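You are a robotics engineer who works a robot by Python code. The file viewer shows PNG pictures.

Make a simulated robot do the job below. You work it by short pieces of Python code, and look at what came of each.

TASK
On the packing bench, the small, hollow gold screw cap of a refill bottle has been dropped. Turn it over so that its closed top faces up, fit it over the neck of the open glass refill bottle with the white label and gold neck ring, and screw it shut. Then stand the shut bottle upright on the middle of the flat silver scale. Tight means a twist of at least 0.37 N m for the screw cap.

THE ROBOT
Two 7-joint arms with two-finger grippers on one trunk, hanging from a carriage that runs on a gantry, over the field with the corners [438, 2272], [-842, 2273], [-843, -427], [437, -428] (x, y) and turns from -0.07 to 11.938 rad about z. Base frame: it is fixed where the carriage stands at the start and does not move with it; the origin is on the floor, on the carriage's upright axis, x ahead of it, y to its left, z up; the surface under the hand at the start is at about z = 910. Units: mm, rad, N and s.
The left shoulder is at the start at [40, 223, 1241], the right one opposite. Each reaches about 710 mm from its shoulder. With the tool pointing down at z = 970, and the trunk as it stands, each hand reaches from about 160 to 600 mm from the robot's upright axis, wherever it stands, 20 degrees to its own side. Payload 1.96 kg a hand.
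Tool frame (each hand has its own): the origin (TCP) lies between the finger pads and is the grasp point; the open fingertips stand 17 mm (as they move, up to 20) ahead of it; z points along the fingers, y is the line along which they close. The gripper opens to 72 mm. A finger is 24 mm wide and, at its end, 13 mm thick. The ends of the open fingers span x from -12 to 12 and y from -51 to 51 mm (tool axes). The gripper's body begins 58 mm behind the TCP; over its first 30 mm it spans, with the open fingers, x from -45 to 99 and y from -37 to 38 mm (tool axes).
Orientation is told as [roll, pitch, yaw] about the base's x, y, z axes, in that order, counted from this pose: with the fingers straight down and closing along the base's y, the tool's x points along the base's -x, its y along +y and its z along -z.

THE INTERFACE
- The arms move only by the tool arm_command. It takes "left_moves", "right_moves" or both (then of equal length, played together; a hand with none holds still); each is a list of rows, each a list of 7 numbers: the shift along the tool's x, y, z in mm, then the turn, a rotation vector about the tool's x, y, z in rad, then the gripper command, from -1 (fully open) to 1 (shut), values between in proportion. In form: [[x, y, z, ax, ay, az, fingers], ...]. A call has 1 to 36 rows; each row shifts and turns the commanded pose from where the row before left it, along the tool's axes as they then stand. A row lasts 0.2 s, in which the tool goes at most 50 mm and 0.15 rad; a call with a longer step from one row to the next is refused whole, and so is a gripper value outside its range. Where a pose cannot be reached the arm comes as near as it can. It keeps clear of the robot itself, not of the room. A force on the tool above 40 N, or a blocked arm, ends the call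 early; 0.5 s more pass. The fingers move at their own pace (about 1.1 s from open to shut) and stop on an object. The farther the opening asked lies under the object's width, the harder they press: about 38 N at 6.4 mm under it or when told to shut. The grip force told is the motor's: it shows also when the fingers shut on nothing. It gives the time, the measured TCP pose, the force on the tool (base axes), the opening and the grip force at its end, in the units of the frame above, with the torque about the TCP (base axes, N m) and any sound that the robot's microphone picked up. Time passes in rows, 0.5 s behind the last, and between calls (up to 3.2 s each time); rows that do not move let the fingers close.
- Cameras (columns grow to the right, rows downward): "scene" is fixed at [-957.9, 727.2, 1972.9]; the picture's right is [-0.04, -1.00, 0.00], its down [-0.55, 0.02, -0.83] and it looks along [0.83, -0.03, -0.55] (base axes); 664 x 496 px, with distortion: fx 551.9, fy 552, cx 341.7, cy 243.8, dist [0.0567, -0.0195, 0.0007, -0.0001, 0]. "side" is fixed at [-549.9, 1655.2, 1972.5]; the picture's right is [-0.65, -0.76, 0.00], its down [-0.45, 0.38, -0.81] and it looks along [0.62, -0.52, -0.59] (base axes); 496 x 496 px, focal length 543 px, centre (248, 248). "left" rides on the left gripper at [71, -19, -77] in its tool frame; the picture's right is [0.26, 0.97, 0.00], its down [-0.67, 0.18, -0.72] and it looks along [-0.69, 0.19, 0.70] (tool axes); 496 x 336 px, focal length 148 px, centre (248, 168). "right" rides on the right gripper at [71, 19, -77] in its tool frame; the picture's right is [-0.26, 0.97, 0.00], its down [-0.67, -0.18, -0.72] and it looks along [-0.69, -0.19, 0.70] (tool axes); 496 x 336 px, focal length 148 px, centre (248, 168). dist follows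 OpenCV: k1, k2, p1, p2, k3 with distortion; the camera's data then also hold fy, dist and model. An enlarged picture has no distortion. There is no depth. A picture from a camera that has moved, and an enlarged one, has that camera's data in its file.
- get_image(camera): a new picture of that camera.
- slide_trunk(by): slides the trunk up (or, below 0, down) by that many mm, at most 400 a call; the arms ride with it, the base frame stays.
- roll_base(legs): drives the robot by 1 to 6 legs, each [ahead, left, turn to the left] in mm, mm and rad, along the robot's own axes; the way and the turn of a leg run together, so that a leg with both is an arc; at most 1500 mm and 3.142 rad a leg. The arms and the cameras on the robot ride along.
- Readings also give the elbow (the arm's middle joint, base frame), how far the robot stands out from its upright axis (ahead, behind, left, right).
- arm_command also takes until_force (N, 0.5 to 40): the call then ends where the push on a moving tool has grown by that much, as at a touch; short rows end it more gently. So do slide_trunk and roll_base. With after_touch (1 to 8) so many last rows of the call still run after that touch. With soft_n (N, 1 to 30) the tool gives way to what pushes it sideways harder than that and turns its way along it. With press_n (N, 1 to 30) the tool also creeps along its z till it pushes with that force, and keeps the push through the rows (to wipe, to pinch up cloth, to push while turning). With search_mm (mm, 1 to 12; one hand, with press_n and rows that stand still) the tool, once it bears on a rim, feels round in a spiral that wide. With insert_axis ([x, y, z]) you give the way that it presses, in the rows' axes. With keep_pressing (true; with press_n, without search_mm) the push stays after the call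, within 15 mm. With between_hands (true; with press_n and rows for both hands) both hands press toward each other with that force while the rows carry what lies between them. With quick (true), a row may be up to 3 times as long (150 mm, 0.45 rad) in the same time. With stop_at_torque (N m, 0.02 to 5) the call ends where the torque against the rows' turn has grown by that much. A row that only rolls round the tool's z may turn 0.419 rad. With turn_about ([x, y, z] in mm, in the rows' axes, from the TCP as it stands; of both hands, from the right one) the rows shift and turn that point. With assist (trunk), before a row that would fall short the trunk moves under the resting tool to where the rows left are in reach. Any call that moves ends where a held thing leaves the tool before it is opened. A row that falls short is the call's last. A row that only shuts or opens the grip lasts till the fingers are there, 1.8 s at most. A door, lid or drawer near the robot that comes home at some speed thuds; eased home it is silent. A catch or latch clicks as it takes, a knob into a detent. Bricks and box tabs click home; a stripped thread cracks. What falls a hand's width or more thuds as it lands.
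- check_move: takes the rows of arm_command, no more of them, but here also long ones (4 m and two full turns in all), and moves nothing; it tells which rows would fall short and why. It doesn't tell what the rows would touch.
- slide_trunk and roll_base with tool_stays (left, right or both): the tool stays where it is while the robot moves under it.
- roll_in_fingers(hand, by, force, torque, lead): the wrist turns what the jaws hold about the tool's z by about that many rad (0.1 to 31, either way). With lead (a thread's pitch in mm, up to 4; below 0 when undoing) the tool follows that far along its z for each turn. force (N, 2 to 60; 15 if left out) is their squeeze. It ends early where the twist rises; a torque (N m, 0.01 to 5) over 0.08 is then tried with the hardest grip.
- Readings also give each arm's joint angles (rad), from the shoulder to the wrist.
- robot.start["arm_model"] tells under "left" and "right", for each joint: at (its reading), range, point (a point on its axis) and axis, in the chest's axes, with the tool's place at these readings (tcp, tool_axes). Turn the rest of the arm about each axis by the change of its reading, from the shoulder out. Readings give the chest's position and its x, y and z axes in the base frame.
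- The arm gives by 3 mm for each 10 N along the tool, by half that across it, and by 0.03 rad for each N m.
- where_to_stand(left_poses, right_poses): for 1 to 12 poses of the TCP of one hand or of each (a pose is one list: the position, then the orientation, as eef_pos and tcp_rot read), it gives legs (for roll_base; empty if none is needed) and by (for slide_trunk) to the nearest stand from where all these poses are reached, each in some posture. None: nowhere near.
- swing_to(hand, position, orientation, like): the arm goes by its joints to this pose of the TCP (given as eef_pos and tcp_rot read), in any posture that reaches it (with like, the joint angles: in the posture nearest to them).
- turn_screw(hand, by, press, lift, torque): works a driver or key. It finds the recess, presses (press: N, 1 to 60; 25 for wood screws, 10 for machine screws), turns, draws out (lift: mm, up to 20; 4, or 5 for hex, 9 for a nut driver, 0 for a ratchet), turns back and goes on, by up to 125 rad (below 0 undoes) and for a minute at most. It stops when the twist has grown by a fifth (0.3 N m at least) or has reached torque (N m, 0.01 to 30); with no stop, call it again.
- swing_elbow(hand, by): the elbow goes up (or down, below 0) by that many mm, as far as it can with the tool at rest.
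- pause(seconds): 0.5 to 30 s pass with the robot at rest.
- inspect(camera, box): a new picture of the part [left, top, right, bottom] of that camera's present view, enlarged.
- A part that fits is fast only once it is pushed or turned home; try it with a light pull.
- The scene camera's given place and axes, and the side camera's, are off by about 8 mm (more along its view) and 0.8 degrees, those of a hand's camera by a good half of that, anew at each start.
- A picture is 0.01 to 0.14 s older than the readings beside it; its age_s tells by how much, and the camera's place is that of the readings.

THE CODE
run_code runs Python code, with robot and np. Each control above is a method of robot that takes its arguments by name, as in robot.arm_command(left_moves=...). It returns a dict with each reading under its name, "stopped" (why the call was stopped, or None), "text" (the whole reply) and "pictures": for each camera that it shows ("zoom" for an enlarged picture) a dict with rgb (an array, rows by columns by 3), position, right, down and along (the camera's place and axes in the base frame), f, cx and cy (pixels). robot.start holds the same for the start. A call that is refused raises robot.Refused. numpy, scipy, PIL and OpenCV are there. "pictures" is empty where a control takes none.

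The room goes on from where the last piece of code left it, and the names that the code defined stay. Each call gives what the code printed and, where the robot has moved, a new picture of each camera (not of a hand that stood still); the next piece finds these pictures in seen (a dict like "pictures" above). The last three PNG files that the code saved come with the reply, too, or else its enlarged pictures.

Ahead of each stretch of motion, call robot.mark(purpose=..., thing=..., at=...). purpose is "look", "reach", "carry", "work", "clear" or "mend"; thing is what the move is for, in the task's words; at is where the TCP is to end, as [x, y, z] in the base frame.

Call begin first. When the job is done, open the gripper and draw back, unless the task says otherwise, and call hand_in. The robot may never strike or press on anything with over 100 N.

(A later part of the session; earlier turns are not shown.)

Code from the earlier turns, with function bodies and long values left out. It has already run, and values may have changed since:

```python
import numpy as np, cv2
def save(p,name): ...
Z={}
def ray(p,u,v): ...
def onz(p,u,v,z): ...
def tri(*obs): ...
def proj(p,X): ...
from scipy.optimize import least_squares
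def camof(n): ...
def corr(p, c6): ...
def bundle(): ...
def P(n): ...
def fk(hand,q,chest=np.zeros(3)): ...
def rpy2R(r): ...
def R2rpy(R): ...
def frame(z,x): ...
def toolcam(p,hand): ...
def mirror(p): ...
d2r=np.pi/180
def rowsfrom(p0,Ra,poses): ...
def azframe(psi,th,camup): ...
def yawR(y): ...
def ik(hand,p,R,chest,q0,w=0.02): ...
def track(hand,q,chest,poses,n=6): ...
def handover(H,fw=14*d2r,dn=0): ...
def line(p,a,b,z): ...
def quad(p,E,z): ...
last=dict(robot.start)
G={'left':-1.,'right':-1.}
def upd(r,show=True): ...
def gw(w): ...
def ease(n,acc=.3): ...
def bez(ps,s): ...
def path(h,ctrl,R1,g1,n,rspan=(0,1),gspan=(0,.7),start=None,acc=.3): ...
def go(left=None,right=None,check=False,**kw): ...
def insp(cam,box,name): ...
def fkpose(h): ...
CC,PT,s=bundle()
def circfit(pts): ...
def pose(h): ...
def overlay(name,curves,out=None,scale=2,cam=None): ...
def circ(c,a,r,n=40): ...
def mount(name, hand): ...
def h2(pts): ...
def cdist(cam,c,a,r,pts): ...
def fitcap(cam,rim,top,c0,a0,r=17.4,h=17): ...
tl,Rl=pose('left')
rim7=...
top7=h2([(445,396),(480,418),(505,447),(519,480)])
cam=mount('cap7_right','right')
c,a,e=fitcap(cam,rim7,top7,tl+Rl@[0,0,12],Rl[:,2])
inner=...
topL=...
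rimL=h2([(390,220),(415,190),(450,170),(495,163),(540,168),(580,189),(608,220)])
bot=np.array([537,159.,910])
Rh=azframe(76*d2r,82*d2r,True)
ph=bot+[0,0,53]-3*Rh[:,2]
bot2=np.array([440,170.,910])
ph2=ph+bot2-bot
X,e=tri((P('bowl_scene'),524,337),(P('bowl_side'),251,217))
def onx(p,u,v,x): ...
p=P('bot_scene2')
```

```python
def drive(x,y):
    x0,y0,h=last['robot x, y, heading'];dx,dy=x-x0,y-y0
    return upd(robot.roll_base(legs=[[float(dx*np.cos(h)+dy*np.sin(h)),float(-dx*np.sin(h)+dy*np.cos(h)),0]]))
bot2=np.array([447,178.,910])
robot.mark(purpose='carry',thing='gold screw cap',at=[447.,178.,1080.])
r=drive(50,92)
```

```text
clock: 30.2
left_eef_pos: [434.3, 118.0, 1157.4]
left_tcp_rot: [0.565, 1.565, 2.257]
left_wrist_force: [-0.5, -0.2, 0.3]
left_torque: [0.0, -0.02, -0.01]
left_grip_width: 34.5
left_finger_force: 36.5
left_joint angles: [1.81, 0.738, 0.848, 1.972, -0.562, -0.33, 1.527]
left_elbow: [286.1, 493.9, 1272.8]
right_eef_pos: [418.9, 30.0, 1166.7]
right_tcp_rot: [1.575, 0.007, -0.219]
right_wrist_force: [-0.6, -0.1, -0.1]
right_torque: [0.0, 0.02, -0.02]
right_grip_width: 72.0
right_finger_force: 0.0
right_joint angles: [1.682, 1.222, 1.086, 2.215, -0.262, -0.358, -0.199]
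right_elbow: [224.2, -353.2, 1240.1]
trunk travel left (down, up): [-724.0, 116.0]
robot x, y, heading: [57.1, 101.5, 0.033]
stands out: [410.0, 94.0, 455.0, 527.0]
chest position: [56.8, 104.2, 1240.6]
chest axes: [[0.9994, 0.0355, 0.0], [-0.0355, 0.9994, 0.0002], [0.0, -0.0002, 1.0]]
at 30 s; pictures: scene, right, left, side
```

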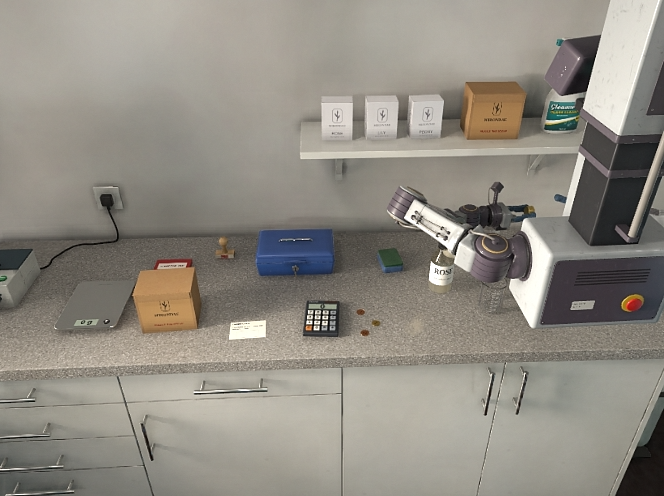

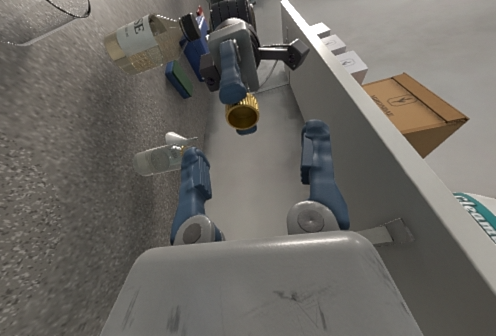

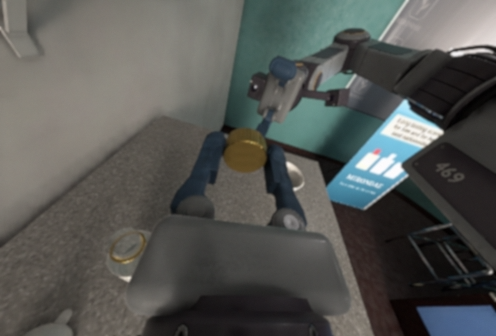

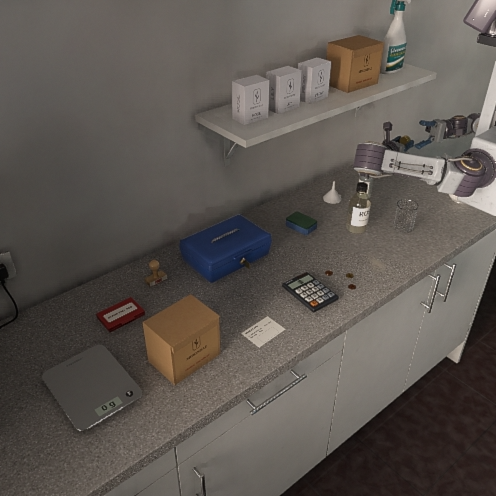

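```python
insp('right',[125,125,215,190],'bot8_right');insp('left',[85,215,175,290],'bot8_left');insp('left',[170,100,320,215],'cap8_left')
up=[0,0,1]
def botc(b): return [(circ([b[0],b[1],1013.5],up,17.3),(255,0,0)),(circ([b[0],b[1],1031],up,14.5),(0,255,0)),(circ([b[0],b[1],910],up,27.5),(255,255,0))]
overlay('bot8_right',botc(bot),cam=mount('bot8_right','right'));overlay('bot8_left',botc(bot),cam=mount('bot8_left','left'))
```

```text
at 30 s; pictures: cap8_left.png, bot8_right.png, bot8_left.png
```

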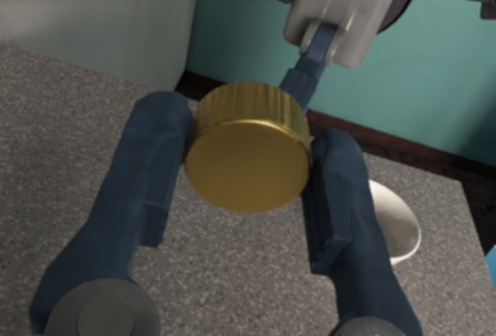

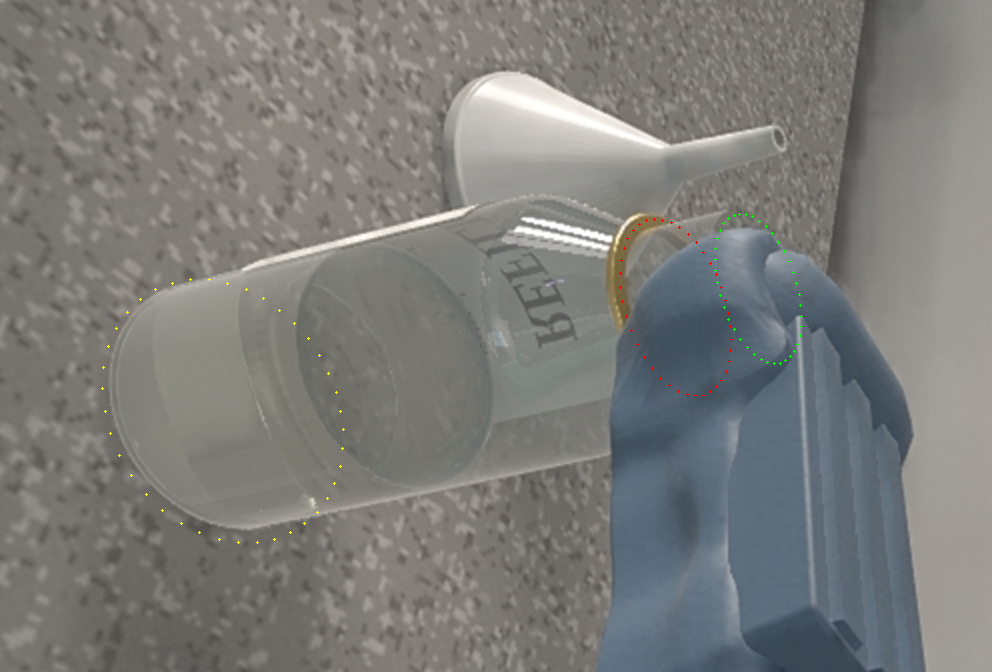

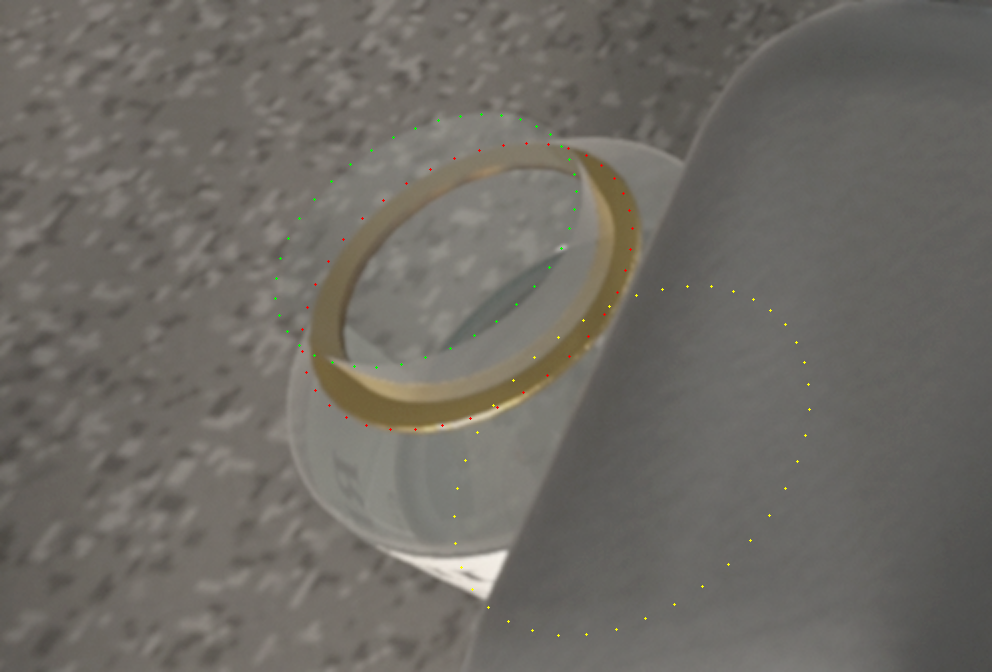

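```python
bot=np.array([537.5,159.5,910]);ph=bot+[0,0,53]-3*Rh[:,2]
robot.mark(purpose='reach',thing='refill bottle',at=[float(v) for v in ph])
n=20
rp=path('right',[ph-120*Rh[:,2]+[0,0,30],ph-55*Rh[:,2]],Rh,-1.,n,rspan=(0,.9))
YL=2.8
lp=path('left',[bot2+[-5,0,200],bot2+[0,0,168]],yawR(YL),G['left'],n)
r=go(left=lp,right=rp)
insp('right',[160,0,340,150],'bot9_right')
overlay('bot9_right',botc(bot),cam=mount('bot9_right','right'))
```

```text
left_moves 20 max step 8.6 0.124
right_moves 20 max step 20.1 0.117
clock: 34.6
left_eef_pos: [447.1, 175.5, 1078.3]
left_tcp_rot: [0.0, 0.0, 2.8]
left_wrist_force: [0.3, 0.7, -0.1]
left_torque: [-0.01, -0.01, 0.03]
left_grip_width: 34.5
left_finger_force: 37.1
left_joint angles: [2.323, 0.019, 0.792, 1.679, 0.745, -0.675, 2.838]
left_elbow: [291.0, 317.7, 1403.1]
right_eef_pos: [523.8, 102.5, 970.8]
right_tcp_rot: [-0.008, 1.43, -1.821]
right_wrist_force: [0.4, 0.2, -0.3]
right_torque: [0.02, 0.02, 0.0]
right_grip_width: 72.0
right_finger_force: 0.1
right_joint angles: [1.131, 0.571, 1.283, 1.318, -0.305, -0.501, 1.223]
right_elbow: [317.7, -226.8, 1134.7]
left joints allow a turn about the tool's z of: [3.142, -0.349]
right joints allow a turn about the tool's z of: [2.618, -5.061]
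trunk travel left (down, up): [-724.0, 116.0]
robot x, y, heading: [57.2, 101.2, 0.033]
stands out: [521.0, 94.0, 287.0, 412.0]
chest position: [56.8, 103.8, 1240.6]
chest axes: [[0.9994, 0.0355, 0.0], [-0.0355, 0.9994, 0.0], [0.0, 0.0, 1.0]]
at 35 s; pictures: scene, right, left, side, bot9_right.png
```

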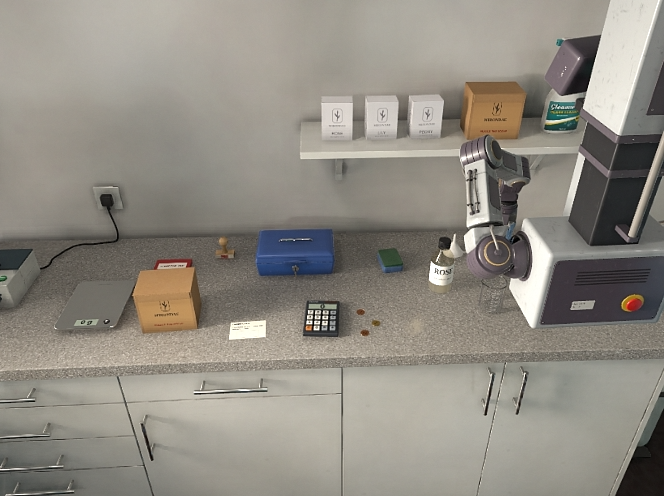

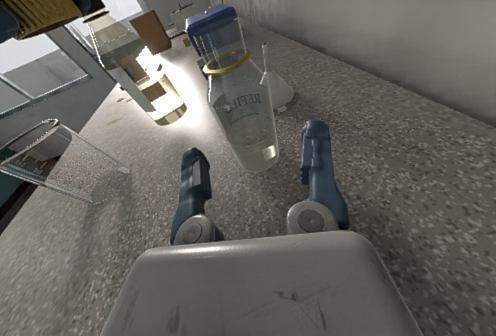

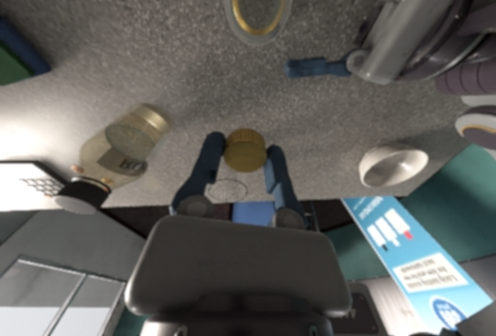

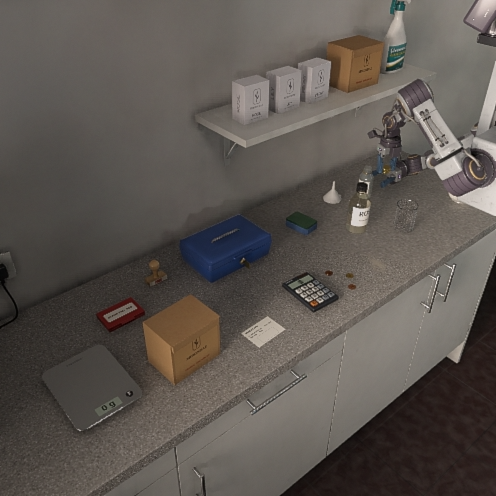

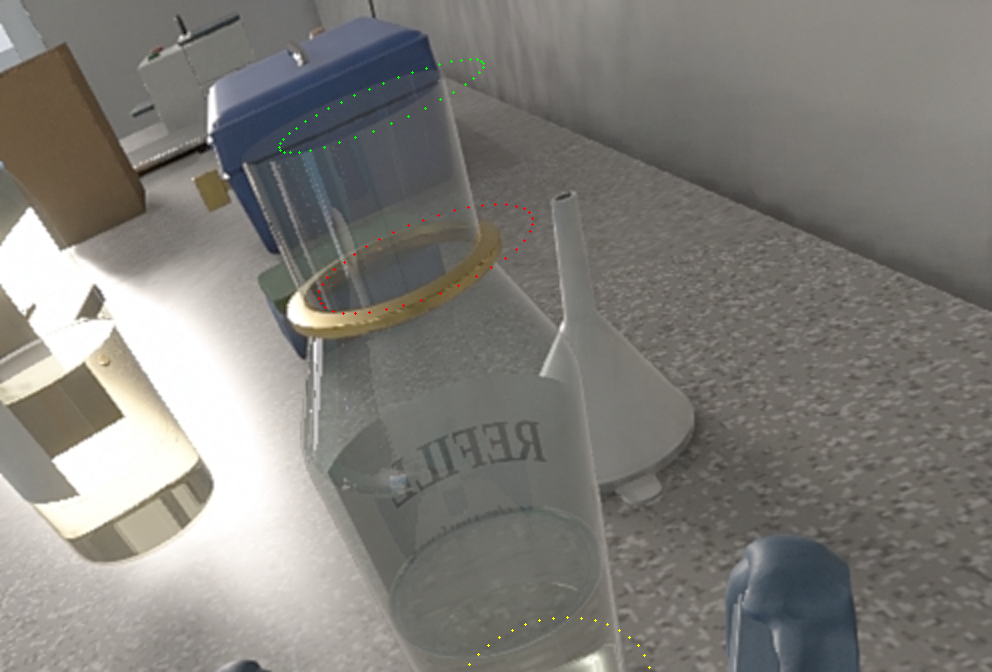

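```python
for h,dy in(('right',1.87),('left',1.2)):
    q=toolcam(Z['cap4_'+h],h);M=np.stack([q['right'],q['down'],q['along']]);CC[h][:3]+=M@[0,dy,0]
insp('left',[210,0,310,68],'bot9_left')
overlay('bot9_left',botc(bot),cam=mount('bot9_left','left'))
cam=mount('bot9_right','right')
ring=h2([(287,311),(297,290),(335,264),(400,236),(460,222),(490,224),(502,240),(490,268),(445,302),(390,326),(330,337),(300,331)])
def fitring(obs,c0,r=None):
    f=lambda x:np.concatenate([cdist(cam,x[:3],up,x[3] if r is None else r,p) for cam,p in obs]+[[1e-3*(x[3]-17.4)]])
    s=least_squares(f,np.r_[c0,17.4]);return s.x,np.std(s.fun)
o,d=ray(cam,*h2([(394.5,277)])[0]);print('ring centre on ray',[ (o+d*(y-o[1])/d[1]).round(1) for y in(157,160,163)])
o1,d1=ray(cam,*h2([(287,313)])[0]);o2,d2=ray(cam,*h2([(502,240)])[0]);ang=np.arccos(d1@d2);print('dist if r=17.4',17.4/np.sin(ang/2),o+d*17.4/np.sin(ang/2))
o1,d1=ray(cam,*h2([(243,165)])[0]);o2,d2=ray(cam,*h2([(441,77)])[0]);ang=np.arccos(d1@d2);dm=(d1+d2)/np.linalg.norm(d1+d2);L=(160.5-o[1])/dm[1];print('neck top',o+dm*L,'dia',2*L*np.sin(ang/2))
o1,d1=ray(cam,*h2([(308,470)])[0]);o2,d2=ray(cam,*h2([(580,365)])[0]);ang=np.arccos(d1@d2);dm=(d1+d2)/np.linalg.norm(d1+d2);L=(160.5-o[1])/dm[1];print('shoulder',o+dm*L,'dia',2*L*np.sin(ang/2))
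```

```text
ring centre on ray [array([ 534.,  157., 1013.]), array([ 534.3,  160. , 1012.1]), array([ 534.5,  163. , 1011.3])]
dist if r=17.4 127.70228013384425 [ 534.184  158.791 1012.458]
neck top [ 533.894  160.5   1030.76 ] dia 28.864337552490472
shoulder [534.412 160.5   988.743] dia 52.563400020432255
at 35 s; pictures: bot9_left.png
```

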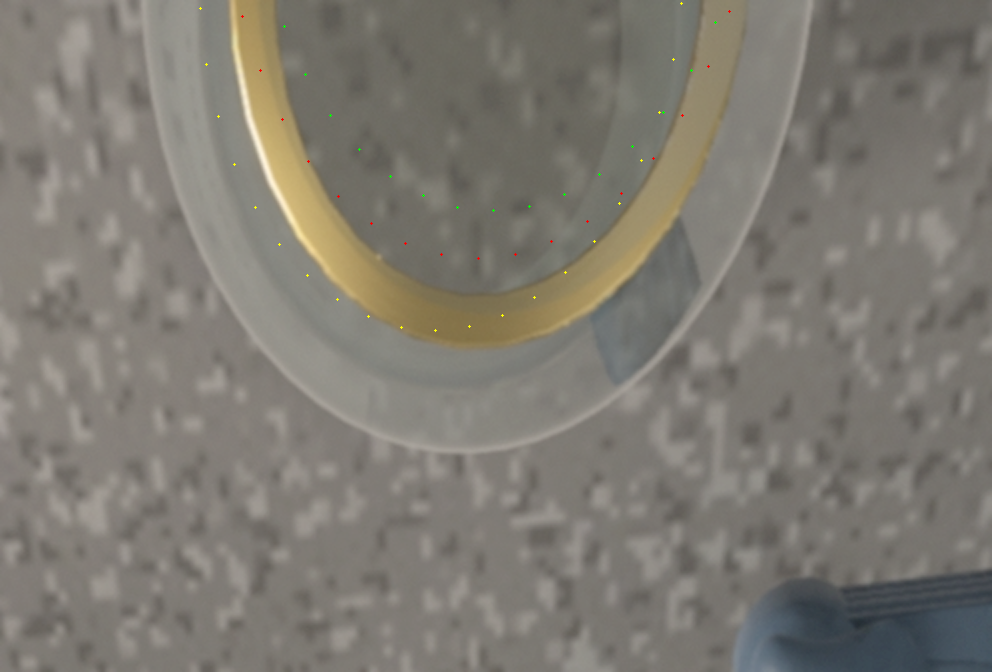

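```python
bot=np.array([533.8,159.8,910]);ph=bot+[0,0,53]-2*Rh[:,2]
robot.mark(purpose='reach',thing='refill bottle',at=[float(v) for v in ph])
rp=path('right',[ph-40*Rh[:,2],ph],Rh,-1.,7)+[(ph,Rh,gw(60))]+[(ph,Rh,gw(44))]*3
r=go(right=rp)
insp('right',[110,0,370,230],'bot10_right');overlay('bot10_right',botc(bot),cam=mount('bot10_right','right'))
insp('side',[335,135,425,225],'bot10_side')
```

```text
right_moves 11 max step 12.5 0.0
clock: 38.1
left_eef_pos: [447.0, 175.5, 1078.4]
left_tcp_rot: [0.0, 0.0, 2.8]
left_wrist_force: [0.7, 0.8, 0.4]
left_mean force: [0.02, 0.14, 0.15]
left_torque: [-0.01, 0.0, -0.01]
left_grip_width: 34.5
left_finger_force: 36.9
left_joint angles: [2.323, 0.019, 0.792, 1.681, 0.744, -0.675, 2.838]
left_elbow: [291.0, 317.7, 1403.1]
right_eef_pos: [534.4, 160.8, 963.6]
right_tcp_rot: [-0.005, 1.431, -1.815]
right_wrist_force: [-0.2, 0.2, 0.2]
right_mean force: [-0.12, 0.08, 0.06]
right_torque: [0.01, 0.0, -0.01]
right_grip_width: 52.0
right_finger_force: 36.5
right_joint angles: [1.103, 0.374, 1.309, 1.148, -0.291, -0.469, 1.241]
right_elbow: [330.9, -178.4, 1118.8]
right joints allow a turn about the tool's z of: [2.618, -5.76]
trunk travel left (down, up): [-724.0, 116.0]
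robot x, y, heading: [57.2, 101.2, 0.033]
stands out: [524.0, 94.0, 287.0, 364.0]
chest position: [56.8, 103.8, 1240.6]
chest axes: [[0.9994, 0.0355, 0.0], [-0.0355, 0.9994, 0.0], [0.0, 0.0, 1.0]]
at 38 s; pictures: scene, right, side, bot10_right.png, bot10_side.png
```

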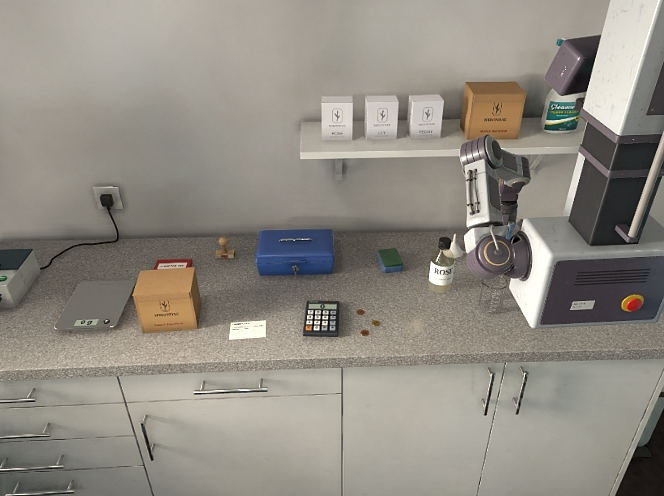

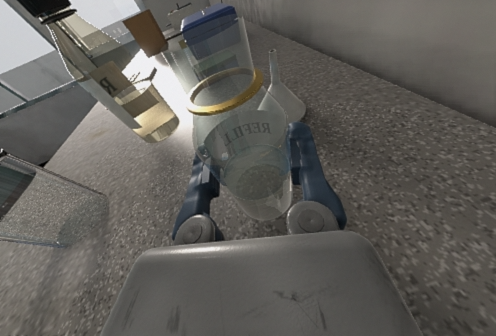

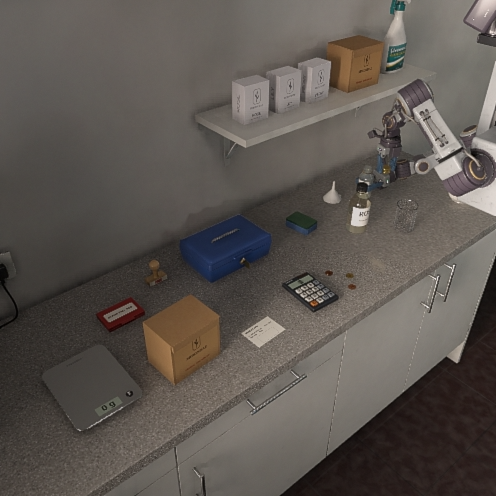

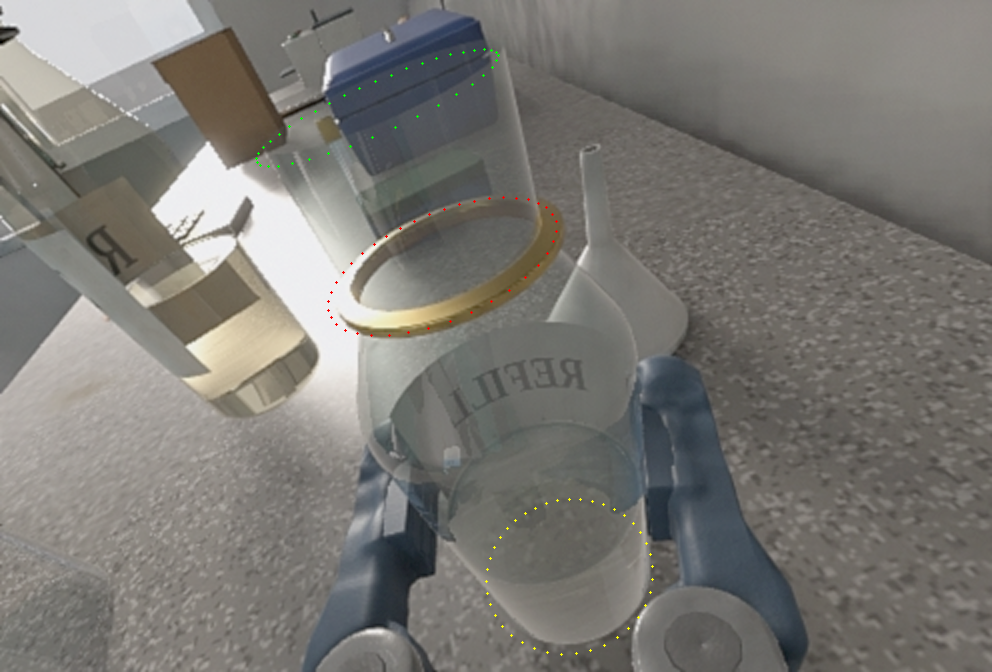

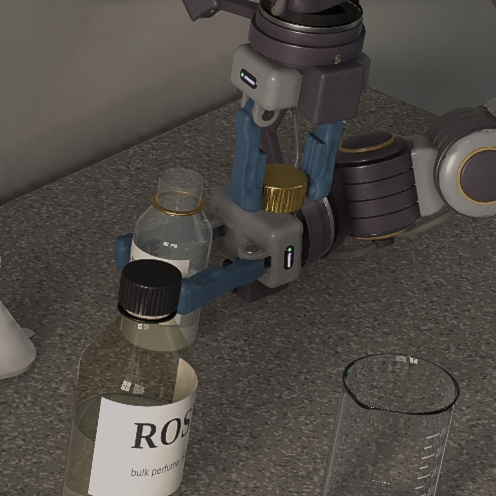

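```python
t,R=pose('right');tl,Rl=pose('left')
axis_now=np.array([534.6,160.5])
d=np.r_[tl[:2]-axis_now,0];tg=t+d
robot.mark(purpose='carry',thing='refill bottle',at=[float(v) for v in tg])
r=go(right=path('right',[t+[0,0,13],tg+[0,0,14],tg+[0,0,3.5]],R,G['right'],9))
if r and not r['stopped']:
    t,R=pose('right')
    r=go(right=[(t-[0,0,1.0*k],R,G['right']) for k in range(1,8)],until_force=2.5)
insp('right',[110,0,370,230],'bot11_right');overlay('bot11_right',botc(tl),cam=mount('bot11_right','right'))
insp('left',[185,70,315,190],'bot11_left');overlay('bot11_left',botc(tl),cam=mount('bot11_left','left'))
insp('side',[345,145,425,225],'bot11_side')
```

```text
right_moves 9 max step 19.9 0.0
clock: 40.3
left_eef_pos: [447.0, 175.5, 1078.3]
left_tcp_rot: [0.0, 0.0, 2.8]
left_wrist_force: [0.4, 1.1, -0.4]
left_torque: [0.01, -0.02, -0.01]
left_grip_width: 34.5
left_finger_force: 36.7
left_joint angles: [2.321, 0.019, 0.791, 1.681, 0.744, -0.674, 2.838]
left_elbow: [290.9, 321.2, 1403.8]
right_eef_pos: [446.6, 173.9, 965.8]
right_tcp_rot: [-0.007, 1.428, -1.821]
right_wrist_force: [0.2, -0.5, -1.4]
right_torque: [-0.02, 0.01, -0.01]
right_grip_width: 52.0
right_finger_force: 36.3
right_joint angles: [1.059, 0.513, 1.267, 1.593, -0.312, -0.182, 1.077]
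right_elbow: [315.0, -215.5, 1117.1]
right joints allow a turn about the tool's z of: [2.618, -4.887]
trunk travel left (down, up): [-724.0, 116.0]
robot x, y, heading: [57.2, 101.2, 0.033]
stands out: [492.0, 94.0, 287.0, 397.0]
chest position: [56.7, 103.8, 1241.0]
chest axes: [[0.9994, 0.0355, -0.0001], [-0.0355, 0.9994, 0.0], [0.0001, 0.0, 1.0]]
right_moves 7 max step 1.0 0.0
clock: 42.0
left_eef_pos: [447.0, 175.5, 1078.3]
left_tcp_rot: [0.0, 0.0, 2.8]
left_wrist_force: [1.0, -0.3, 0.4]
left_torque: [0.01, -0.04, -0.01]
left_grip_width: 34.5
left_finger_force: 36.8
left_joint angles: [2.321, 0.019, 0.791, 1.681, 0.744, -0.674, 2.838]
left_elbow: [294.9, 319.0, 1402.6]
right_eef_pos: [445.4, 173.5, 964.9]
right_tcp_rot: [-0.003, 1.428, -1.816]
right_wrist_force: [0.4, -0.3, -0.1]
right_torque: [0.0, 0.02, 0.01]
right_grip_width: 52.0
right_finger_force: 36.3
right_joint angles: [1.052, 0.511, 1.264, 1.588, -0.319, -0.183, 1.072]
right_elbow: [312.4, -213.8, 1115.3]
right joints allow a turn about the tool's z of: [2.618, -4.887]
trunk travel left (down, up): [-725.0, 115.0]
robot x, y, heading: [57.2, 101.2, 0.033]
stands out: [492.0, 94.0, 287.0, 396.0]
chest position: [56.8, 103.8, 1241.0]
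chest axes: [[0.9994, 0.0355, 0.0], [-0.0355, 0.9994, 0.0], [0.0, 0.0, 1.0]]
stopped in row 6 (right hand): the force on the tool changed by as much as was asked; the commanded pose now lies on the row's line, as far along as the tool got
at 42 s; pictures: scene, right, side, bot11_right.png, bot11_left.png, bot11_side.png
```

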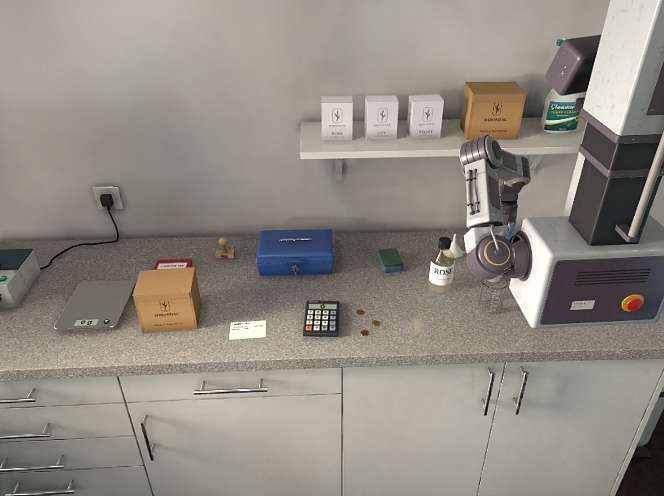

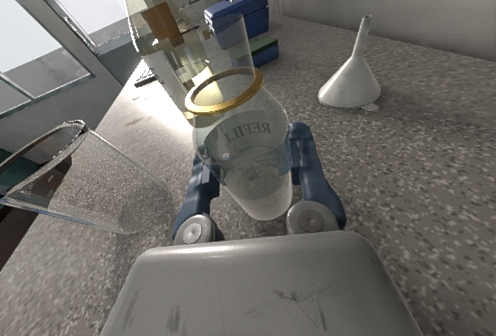

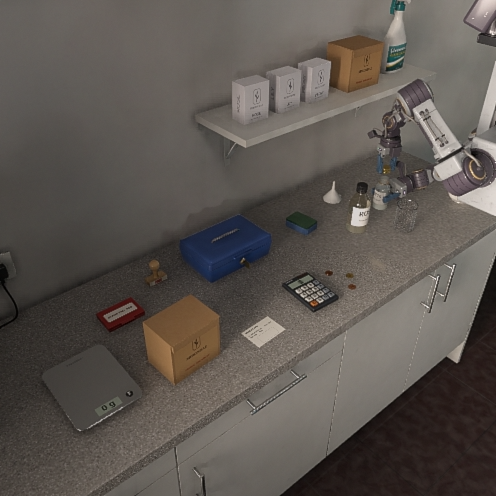

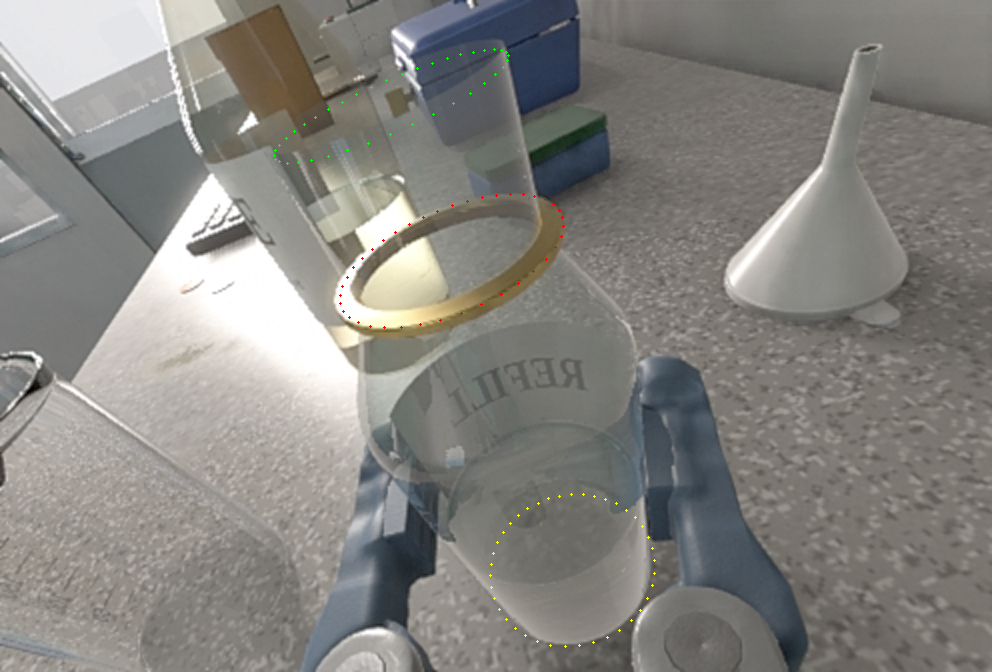

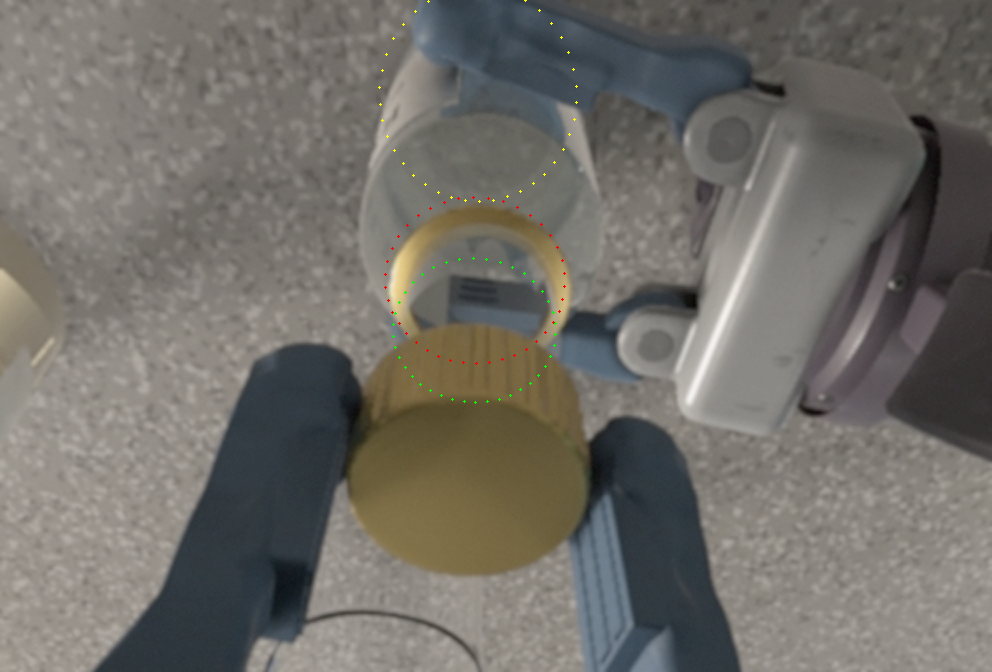

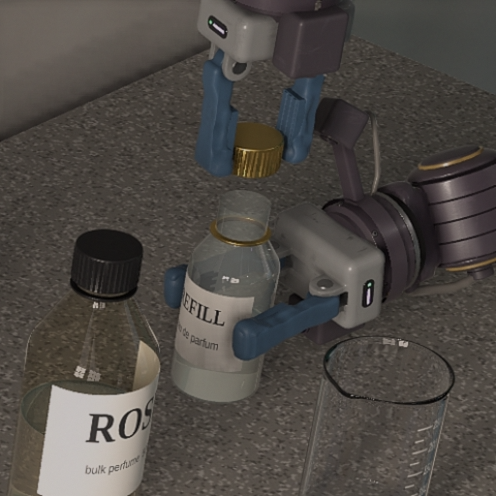

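```python
tl,Rl=pose('left');tg=np.array([tl[0]-1.2,tl[1]-.3,1054.5])
robot.mark(purpose='carry',thing='gold screw cap',at=[float(tg[0]),float(tg[1]),1041.])
r=go(left=path('left',[tg],Rl,G['left'],5))
insp('right',[130,0,310,122],'fit1_right');overlay('fit1_right',[])
insp('left',[200,100,300,180],'fit1_left');overlay('fit1_left',[])
insp('side',[360,152,410,202],'fit1_side');overlay('fit1_side',[])
```

```text
left_moves 5 max step 6.2 0.0
clock: 43.5
left_eef_pos: [445.1, 176.4, 1054.2]
left_tcp_rot: [0.0, 0.0, 2.799]
left_wrist_force: [-0.7, 0.5, 0.4]
left_torque: [0.02, -0.01, -0.03]
left_grip_width: 34.5
left_finger_force: 36.8
left_joint angles: [2.265, 0.012, 0.778, 1.686, 0.726, -0.613, 2.848]
left_elbow: [305.7, 319.7, 1395.0]
right_eef_pos: [445.4, 173.5, 964.9]
right_tcp_rot: [-0.005, 1.428, -1.818]
right_wrist_force: [0.9, 0.2, 0.0]
right_torque: [-0.03, 0.01, 0.0]
right_grip_width: 52.0
right_finger_force: 36.3
right_joint angles: [1.052, 0.511, 1.264, 1.588, -0.319, -0.183, 1.072]
right_elbow: [312.4, -213.8, 1115.3]
left joints allow a turn about the tool's z of: [3.142, -0.349]
trunk travel left (down, up): [-725.0, 115.0]
robot x, y, heading: [57.2, 101.2, 0.033]
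stands out: [491.0, 94.0, 286.0, 396.0]
chest position: [56.8, 103.8, 1241.0]
chest axes: [[0.9994, 0.0355, 0.0], [-0.0355, 0.9994, 0.0], [0.0, 0.0, 1.0]]
at 43 s; pictures: scene, left, side, fit1_right.png, fit1_left.png, fit1_side.png
```

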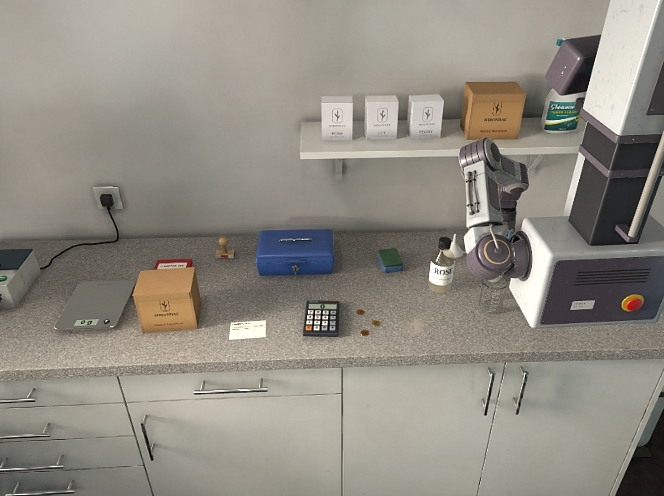

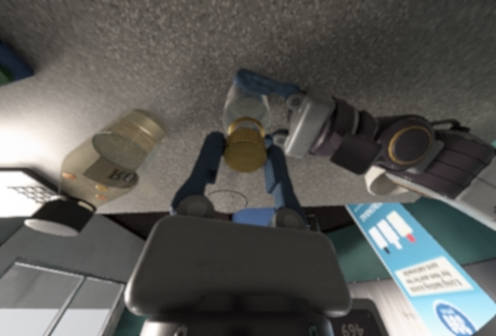

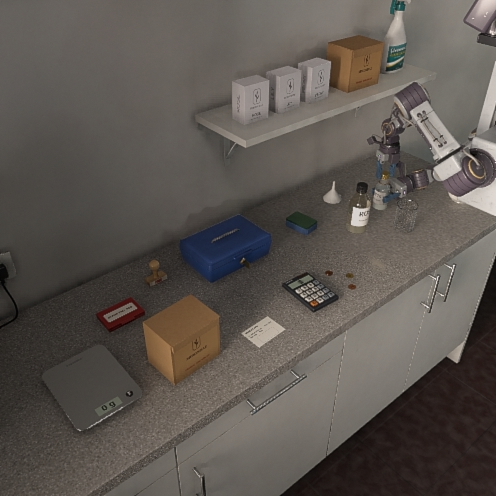

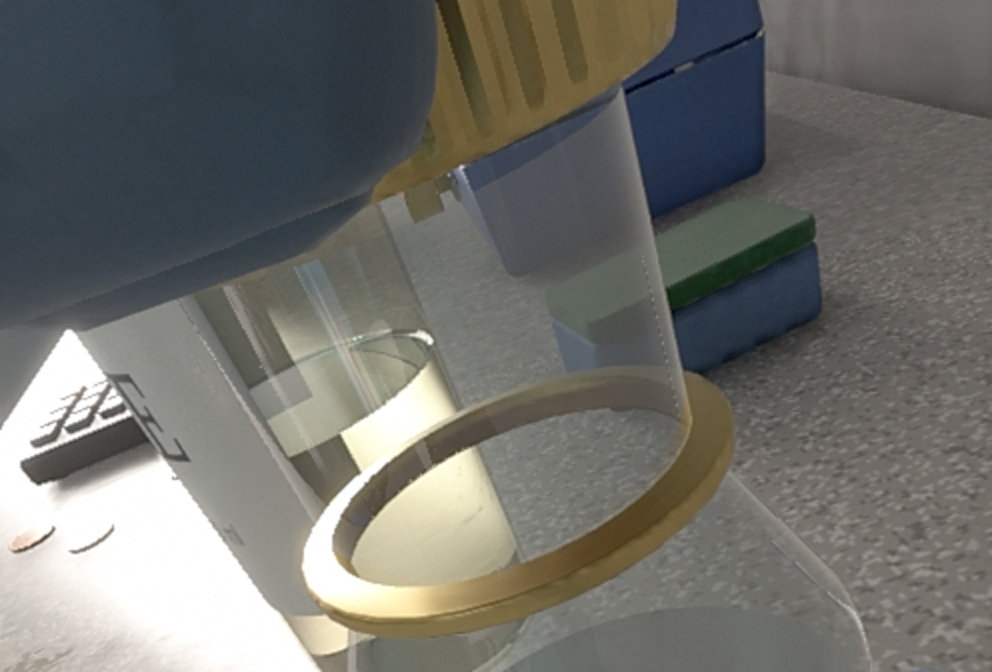

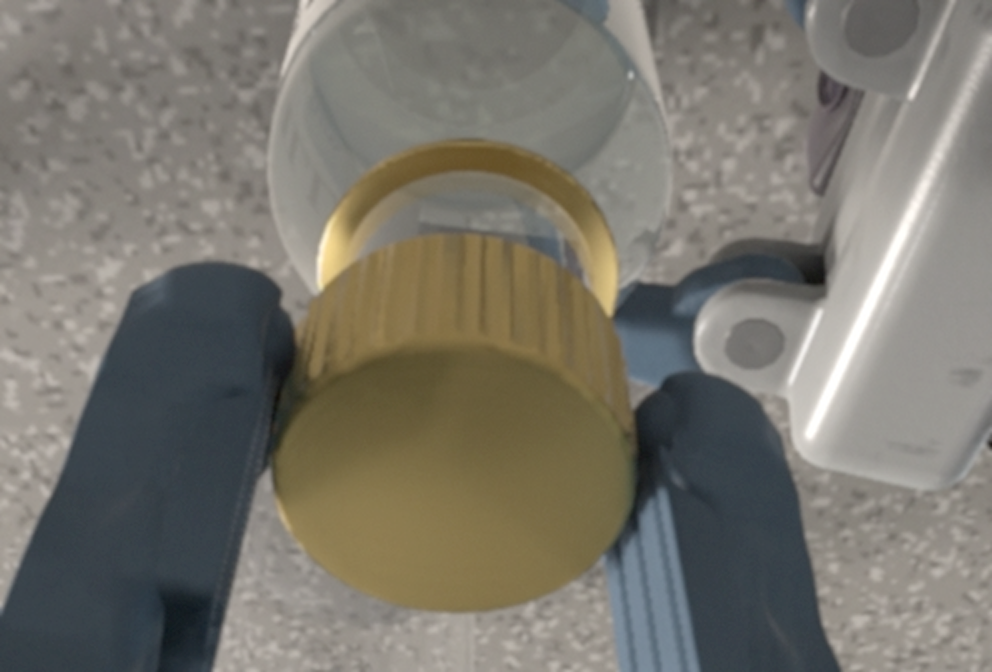

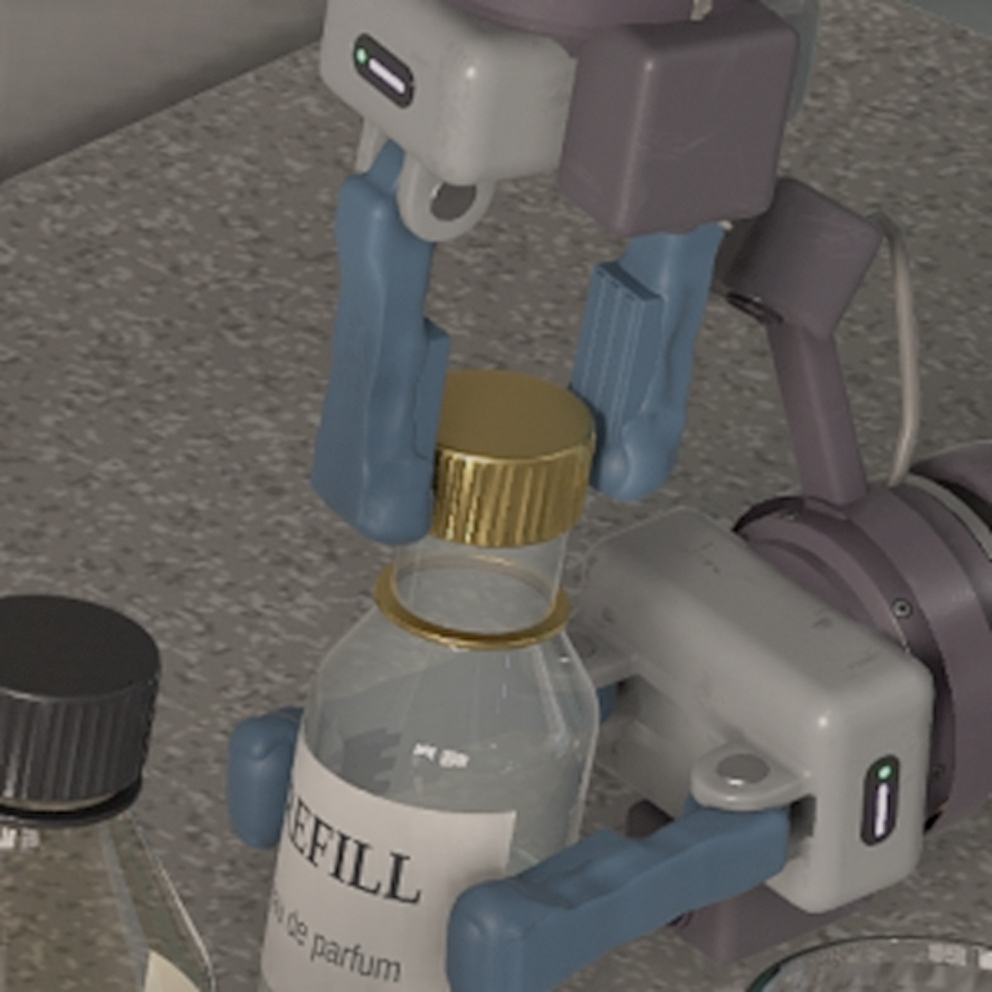

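```python
def az(cam,pt):
    o,d=ray(cam,*h2([pt])[0]);return np.arctan2(d[1],d[0])%(2*np.pi)
tl,Rl=pose('left')
cr=mount('fit1_right','right');D=np.linalg.norm(tl[:2]-cr['position'][:2])
rl,rr_=az(cr,(305,575)),az(cr,(735,428));m=(rl+rr_)/2
print('D',D,'ring r',D*np.sin((rl-rr_)/2),'az',m)
for nm,pt in(('cap R',(676,15)),('neck R top',(622,88)),('neck R bot',(688,405)),('neck L top',(185,300))):print(nm,D*np.sin(az(cr,pt)-m))
cl=mount('fit1_left','left');D=np.linalg.norm(tl[:2]-cl['position'][:2])
for nm,a,b in(('cap',(273,455),(637,455)),('ring',(317,270),(618,272)),('body',(268,160),(672,160))):
    a,b=az(cl,a),az(cl,b);print(nm,'mid az',(a+b)/2,'lat',D*((a+b)/2-np.pi),'r',D*np.sin((b-a)/2))
cs=P('fit1_side');D=np.linalg.norm(tl[:2]-cs['position'][:2])
print([D*(az(cs,p)-az(cs,(572,610))) for p in[(375,590),(596,425),(584,510)]],az(cs,(572,610)))
```

```text
D 68.68397529100166 ring r 17.601672308571125 az 1.5676475220460628
cap R -18.21778573769673
neck R top -14.555433237503118
neck R bot -14.52505665723715
neck L top 14.62761823511368
cap mid az 3.0376954672482386 lat -8.277089771723233 r 17.425392054642884
ring mid az 3.050244887670574 lat -7.277325648397563 r 17.141315241578063
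body mid az 3.053525121731653 lat -7.016001999973088 r 25.206283568724032
[np.float64(34.86742267522372), np.float64(1.579821725789219), np.float64(1.0257385320756374)] 5.295875906408974
at 43 s; pictures: none, as the robot has not moved
```

```python
tl,Rl=pose('left');b=tl+[-.7,-.95,0]
robot.mark(purpose='work',thing='gold screw cap',at=[float(b[0]),float(b[1]),1041.])
r=go(left=[(b-[0,0,z],Rl,G['left']) for z in(.3,1.3,2.6,4,5.5,7,8.5,10,11.5,13,14.5,16,17.5,19)],until_force=4)
insp('right',[130,0,310,122],'fit2_right');overlay('fit2_right',[])
insp('left',[200,100,300,180],'fit2_left')
insp('side',[360,152,410,202],'fit2_side')
```

```text
left_moves 14 max step 1.5 0.0
clock: 46.5
left_eef_pos: [445.5, 174.6, 1042.5]
left_tcp_rot: [-0.002, 0.0, 2.8]
left_wrist_force: [0.2, 0.2, 0.4]
left_torque: [0.06, -0.02, -0.01]
left_grip_width: 34.5
left_finger_force: 37.4
left_joint angles: [2.234, 0.003, 0.771, 1.686, 0.721, -0.581, 2.854]
left_elbow: [306.2, 314.5, 1387.4]
right_eef_pos: [445.4, 173.5, 964.9]
right_tcp_rot: [-0.011, 1.428, -1.823]
right_wrist_force: [0.5, 0.0, 1.0]
right_torque: [-0.03, 0.06, 0.0]
right_grip_width: 52.0
right_finger_force: 35.9
right_joint angles: [1.054, 0.511, 1.264, 1.59, -0.318, -0.182, 1.073]
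right_elbow: [314.6, -215.4, 1115.8]
left joints allow a turn about the tool's z of: [3.142, -0.349]
trunk travel left (down, up): [-725.0, 115.0]
robot x, y, heading: [57.2, 101.2, 0.033]
stands out: [490.0, 94.0, 286.0, 397.0]
chest position: [56.8, 103.8, 1241.0]
chest axes: [[0.9994, 0.0355, 0.0], [-0.0355, 0.9994, 0.0], [0.0, 0.0, 1.0]]
stopped in row 12 (left hand): the force on the tool changed by as much as was asked; the commanded pose now lies on the row's line, as far along as the tool got
at 46 s; pictures: scene, left, side, fit2_right.png, fit2_left.png, fit2_side.png
```

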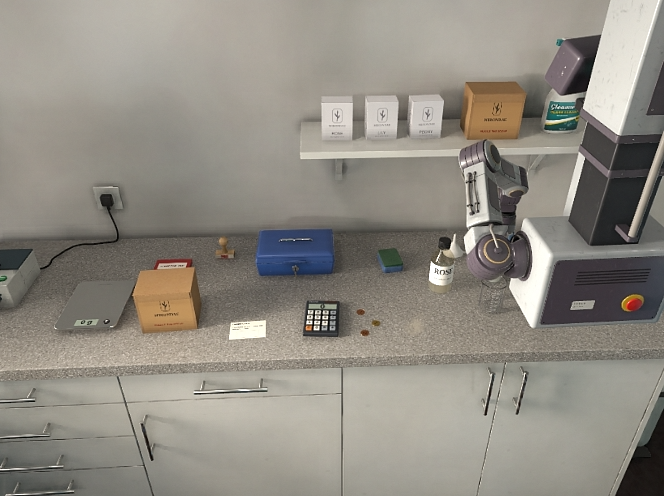

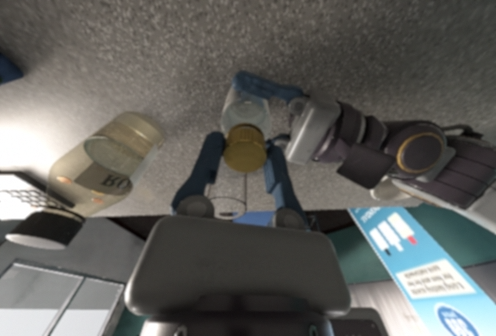

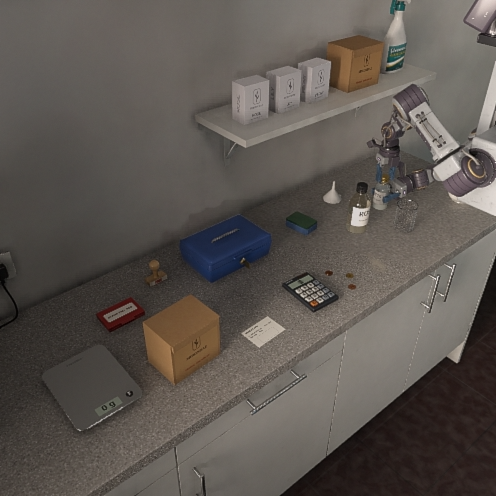

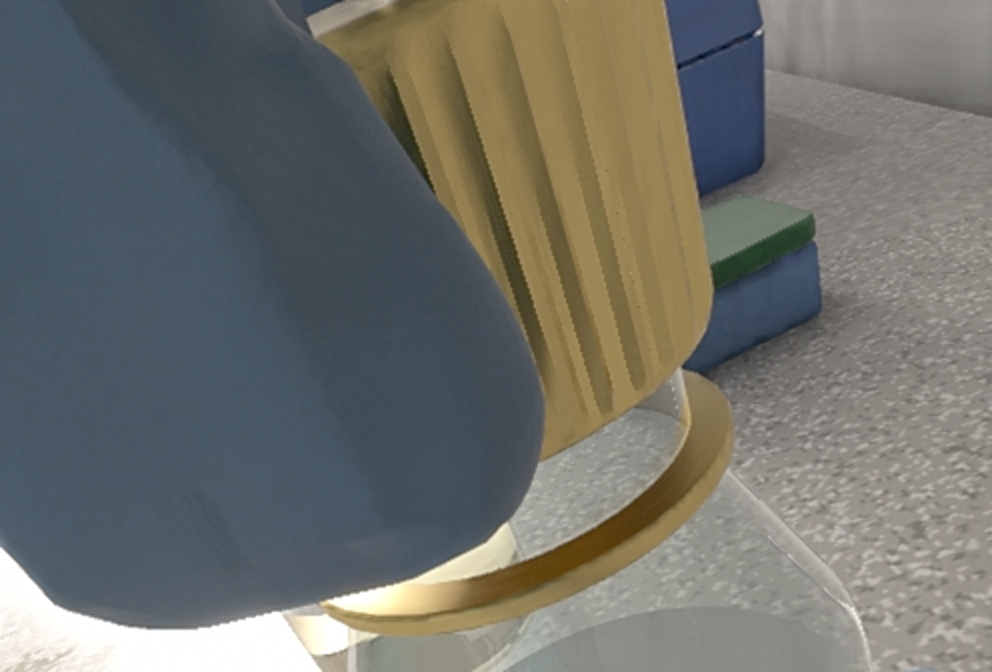

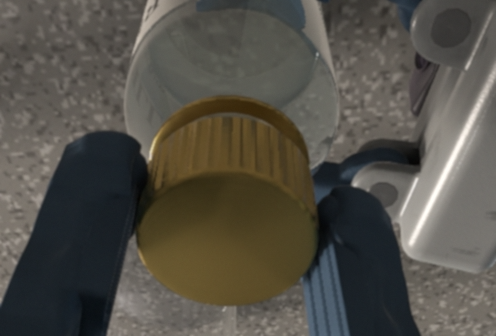

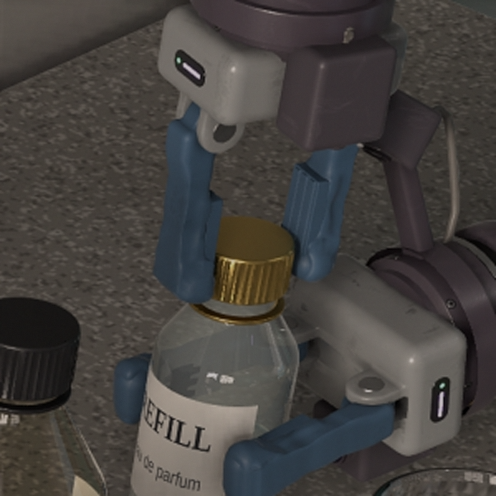

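```python
g=G['left']
for n,s in((20,.2),(28,.2),(30,.2)):
    print(n*s,robot.check_move(left_moves=[[0,0,0,0,0,s,g]]*n)['text'])
cr=mount('fit2_right','right');D=68.3
m=(az(cr,(305,575))+az(cr,(735,428)))/2
for nm,pt in(('cap R top',(668,10)),('cap R bot',(713,295)),('ring',(735,428))):
    o,d=ray(cr,*h2([pt])[0]);L=D*np.cos(az(cr,pt)-m)/np.linalg.norm(d[:2]);print(nm,D*np.sin(az(cr,pt)-m),(o+d*L)[2])
```

```text
4.0 every row is in reach
5.6000000000000005 every row is in reach
6.0 every row is in reach
cap R top -17.749147915964652 1034.4107985700762
cap R bot -17.55472367929268 1021.2959137724016
ring -17.501347158100636 1012.8057486108589
at 46 s; pictures: scene, side
```

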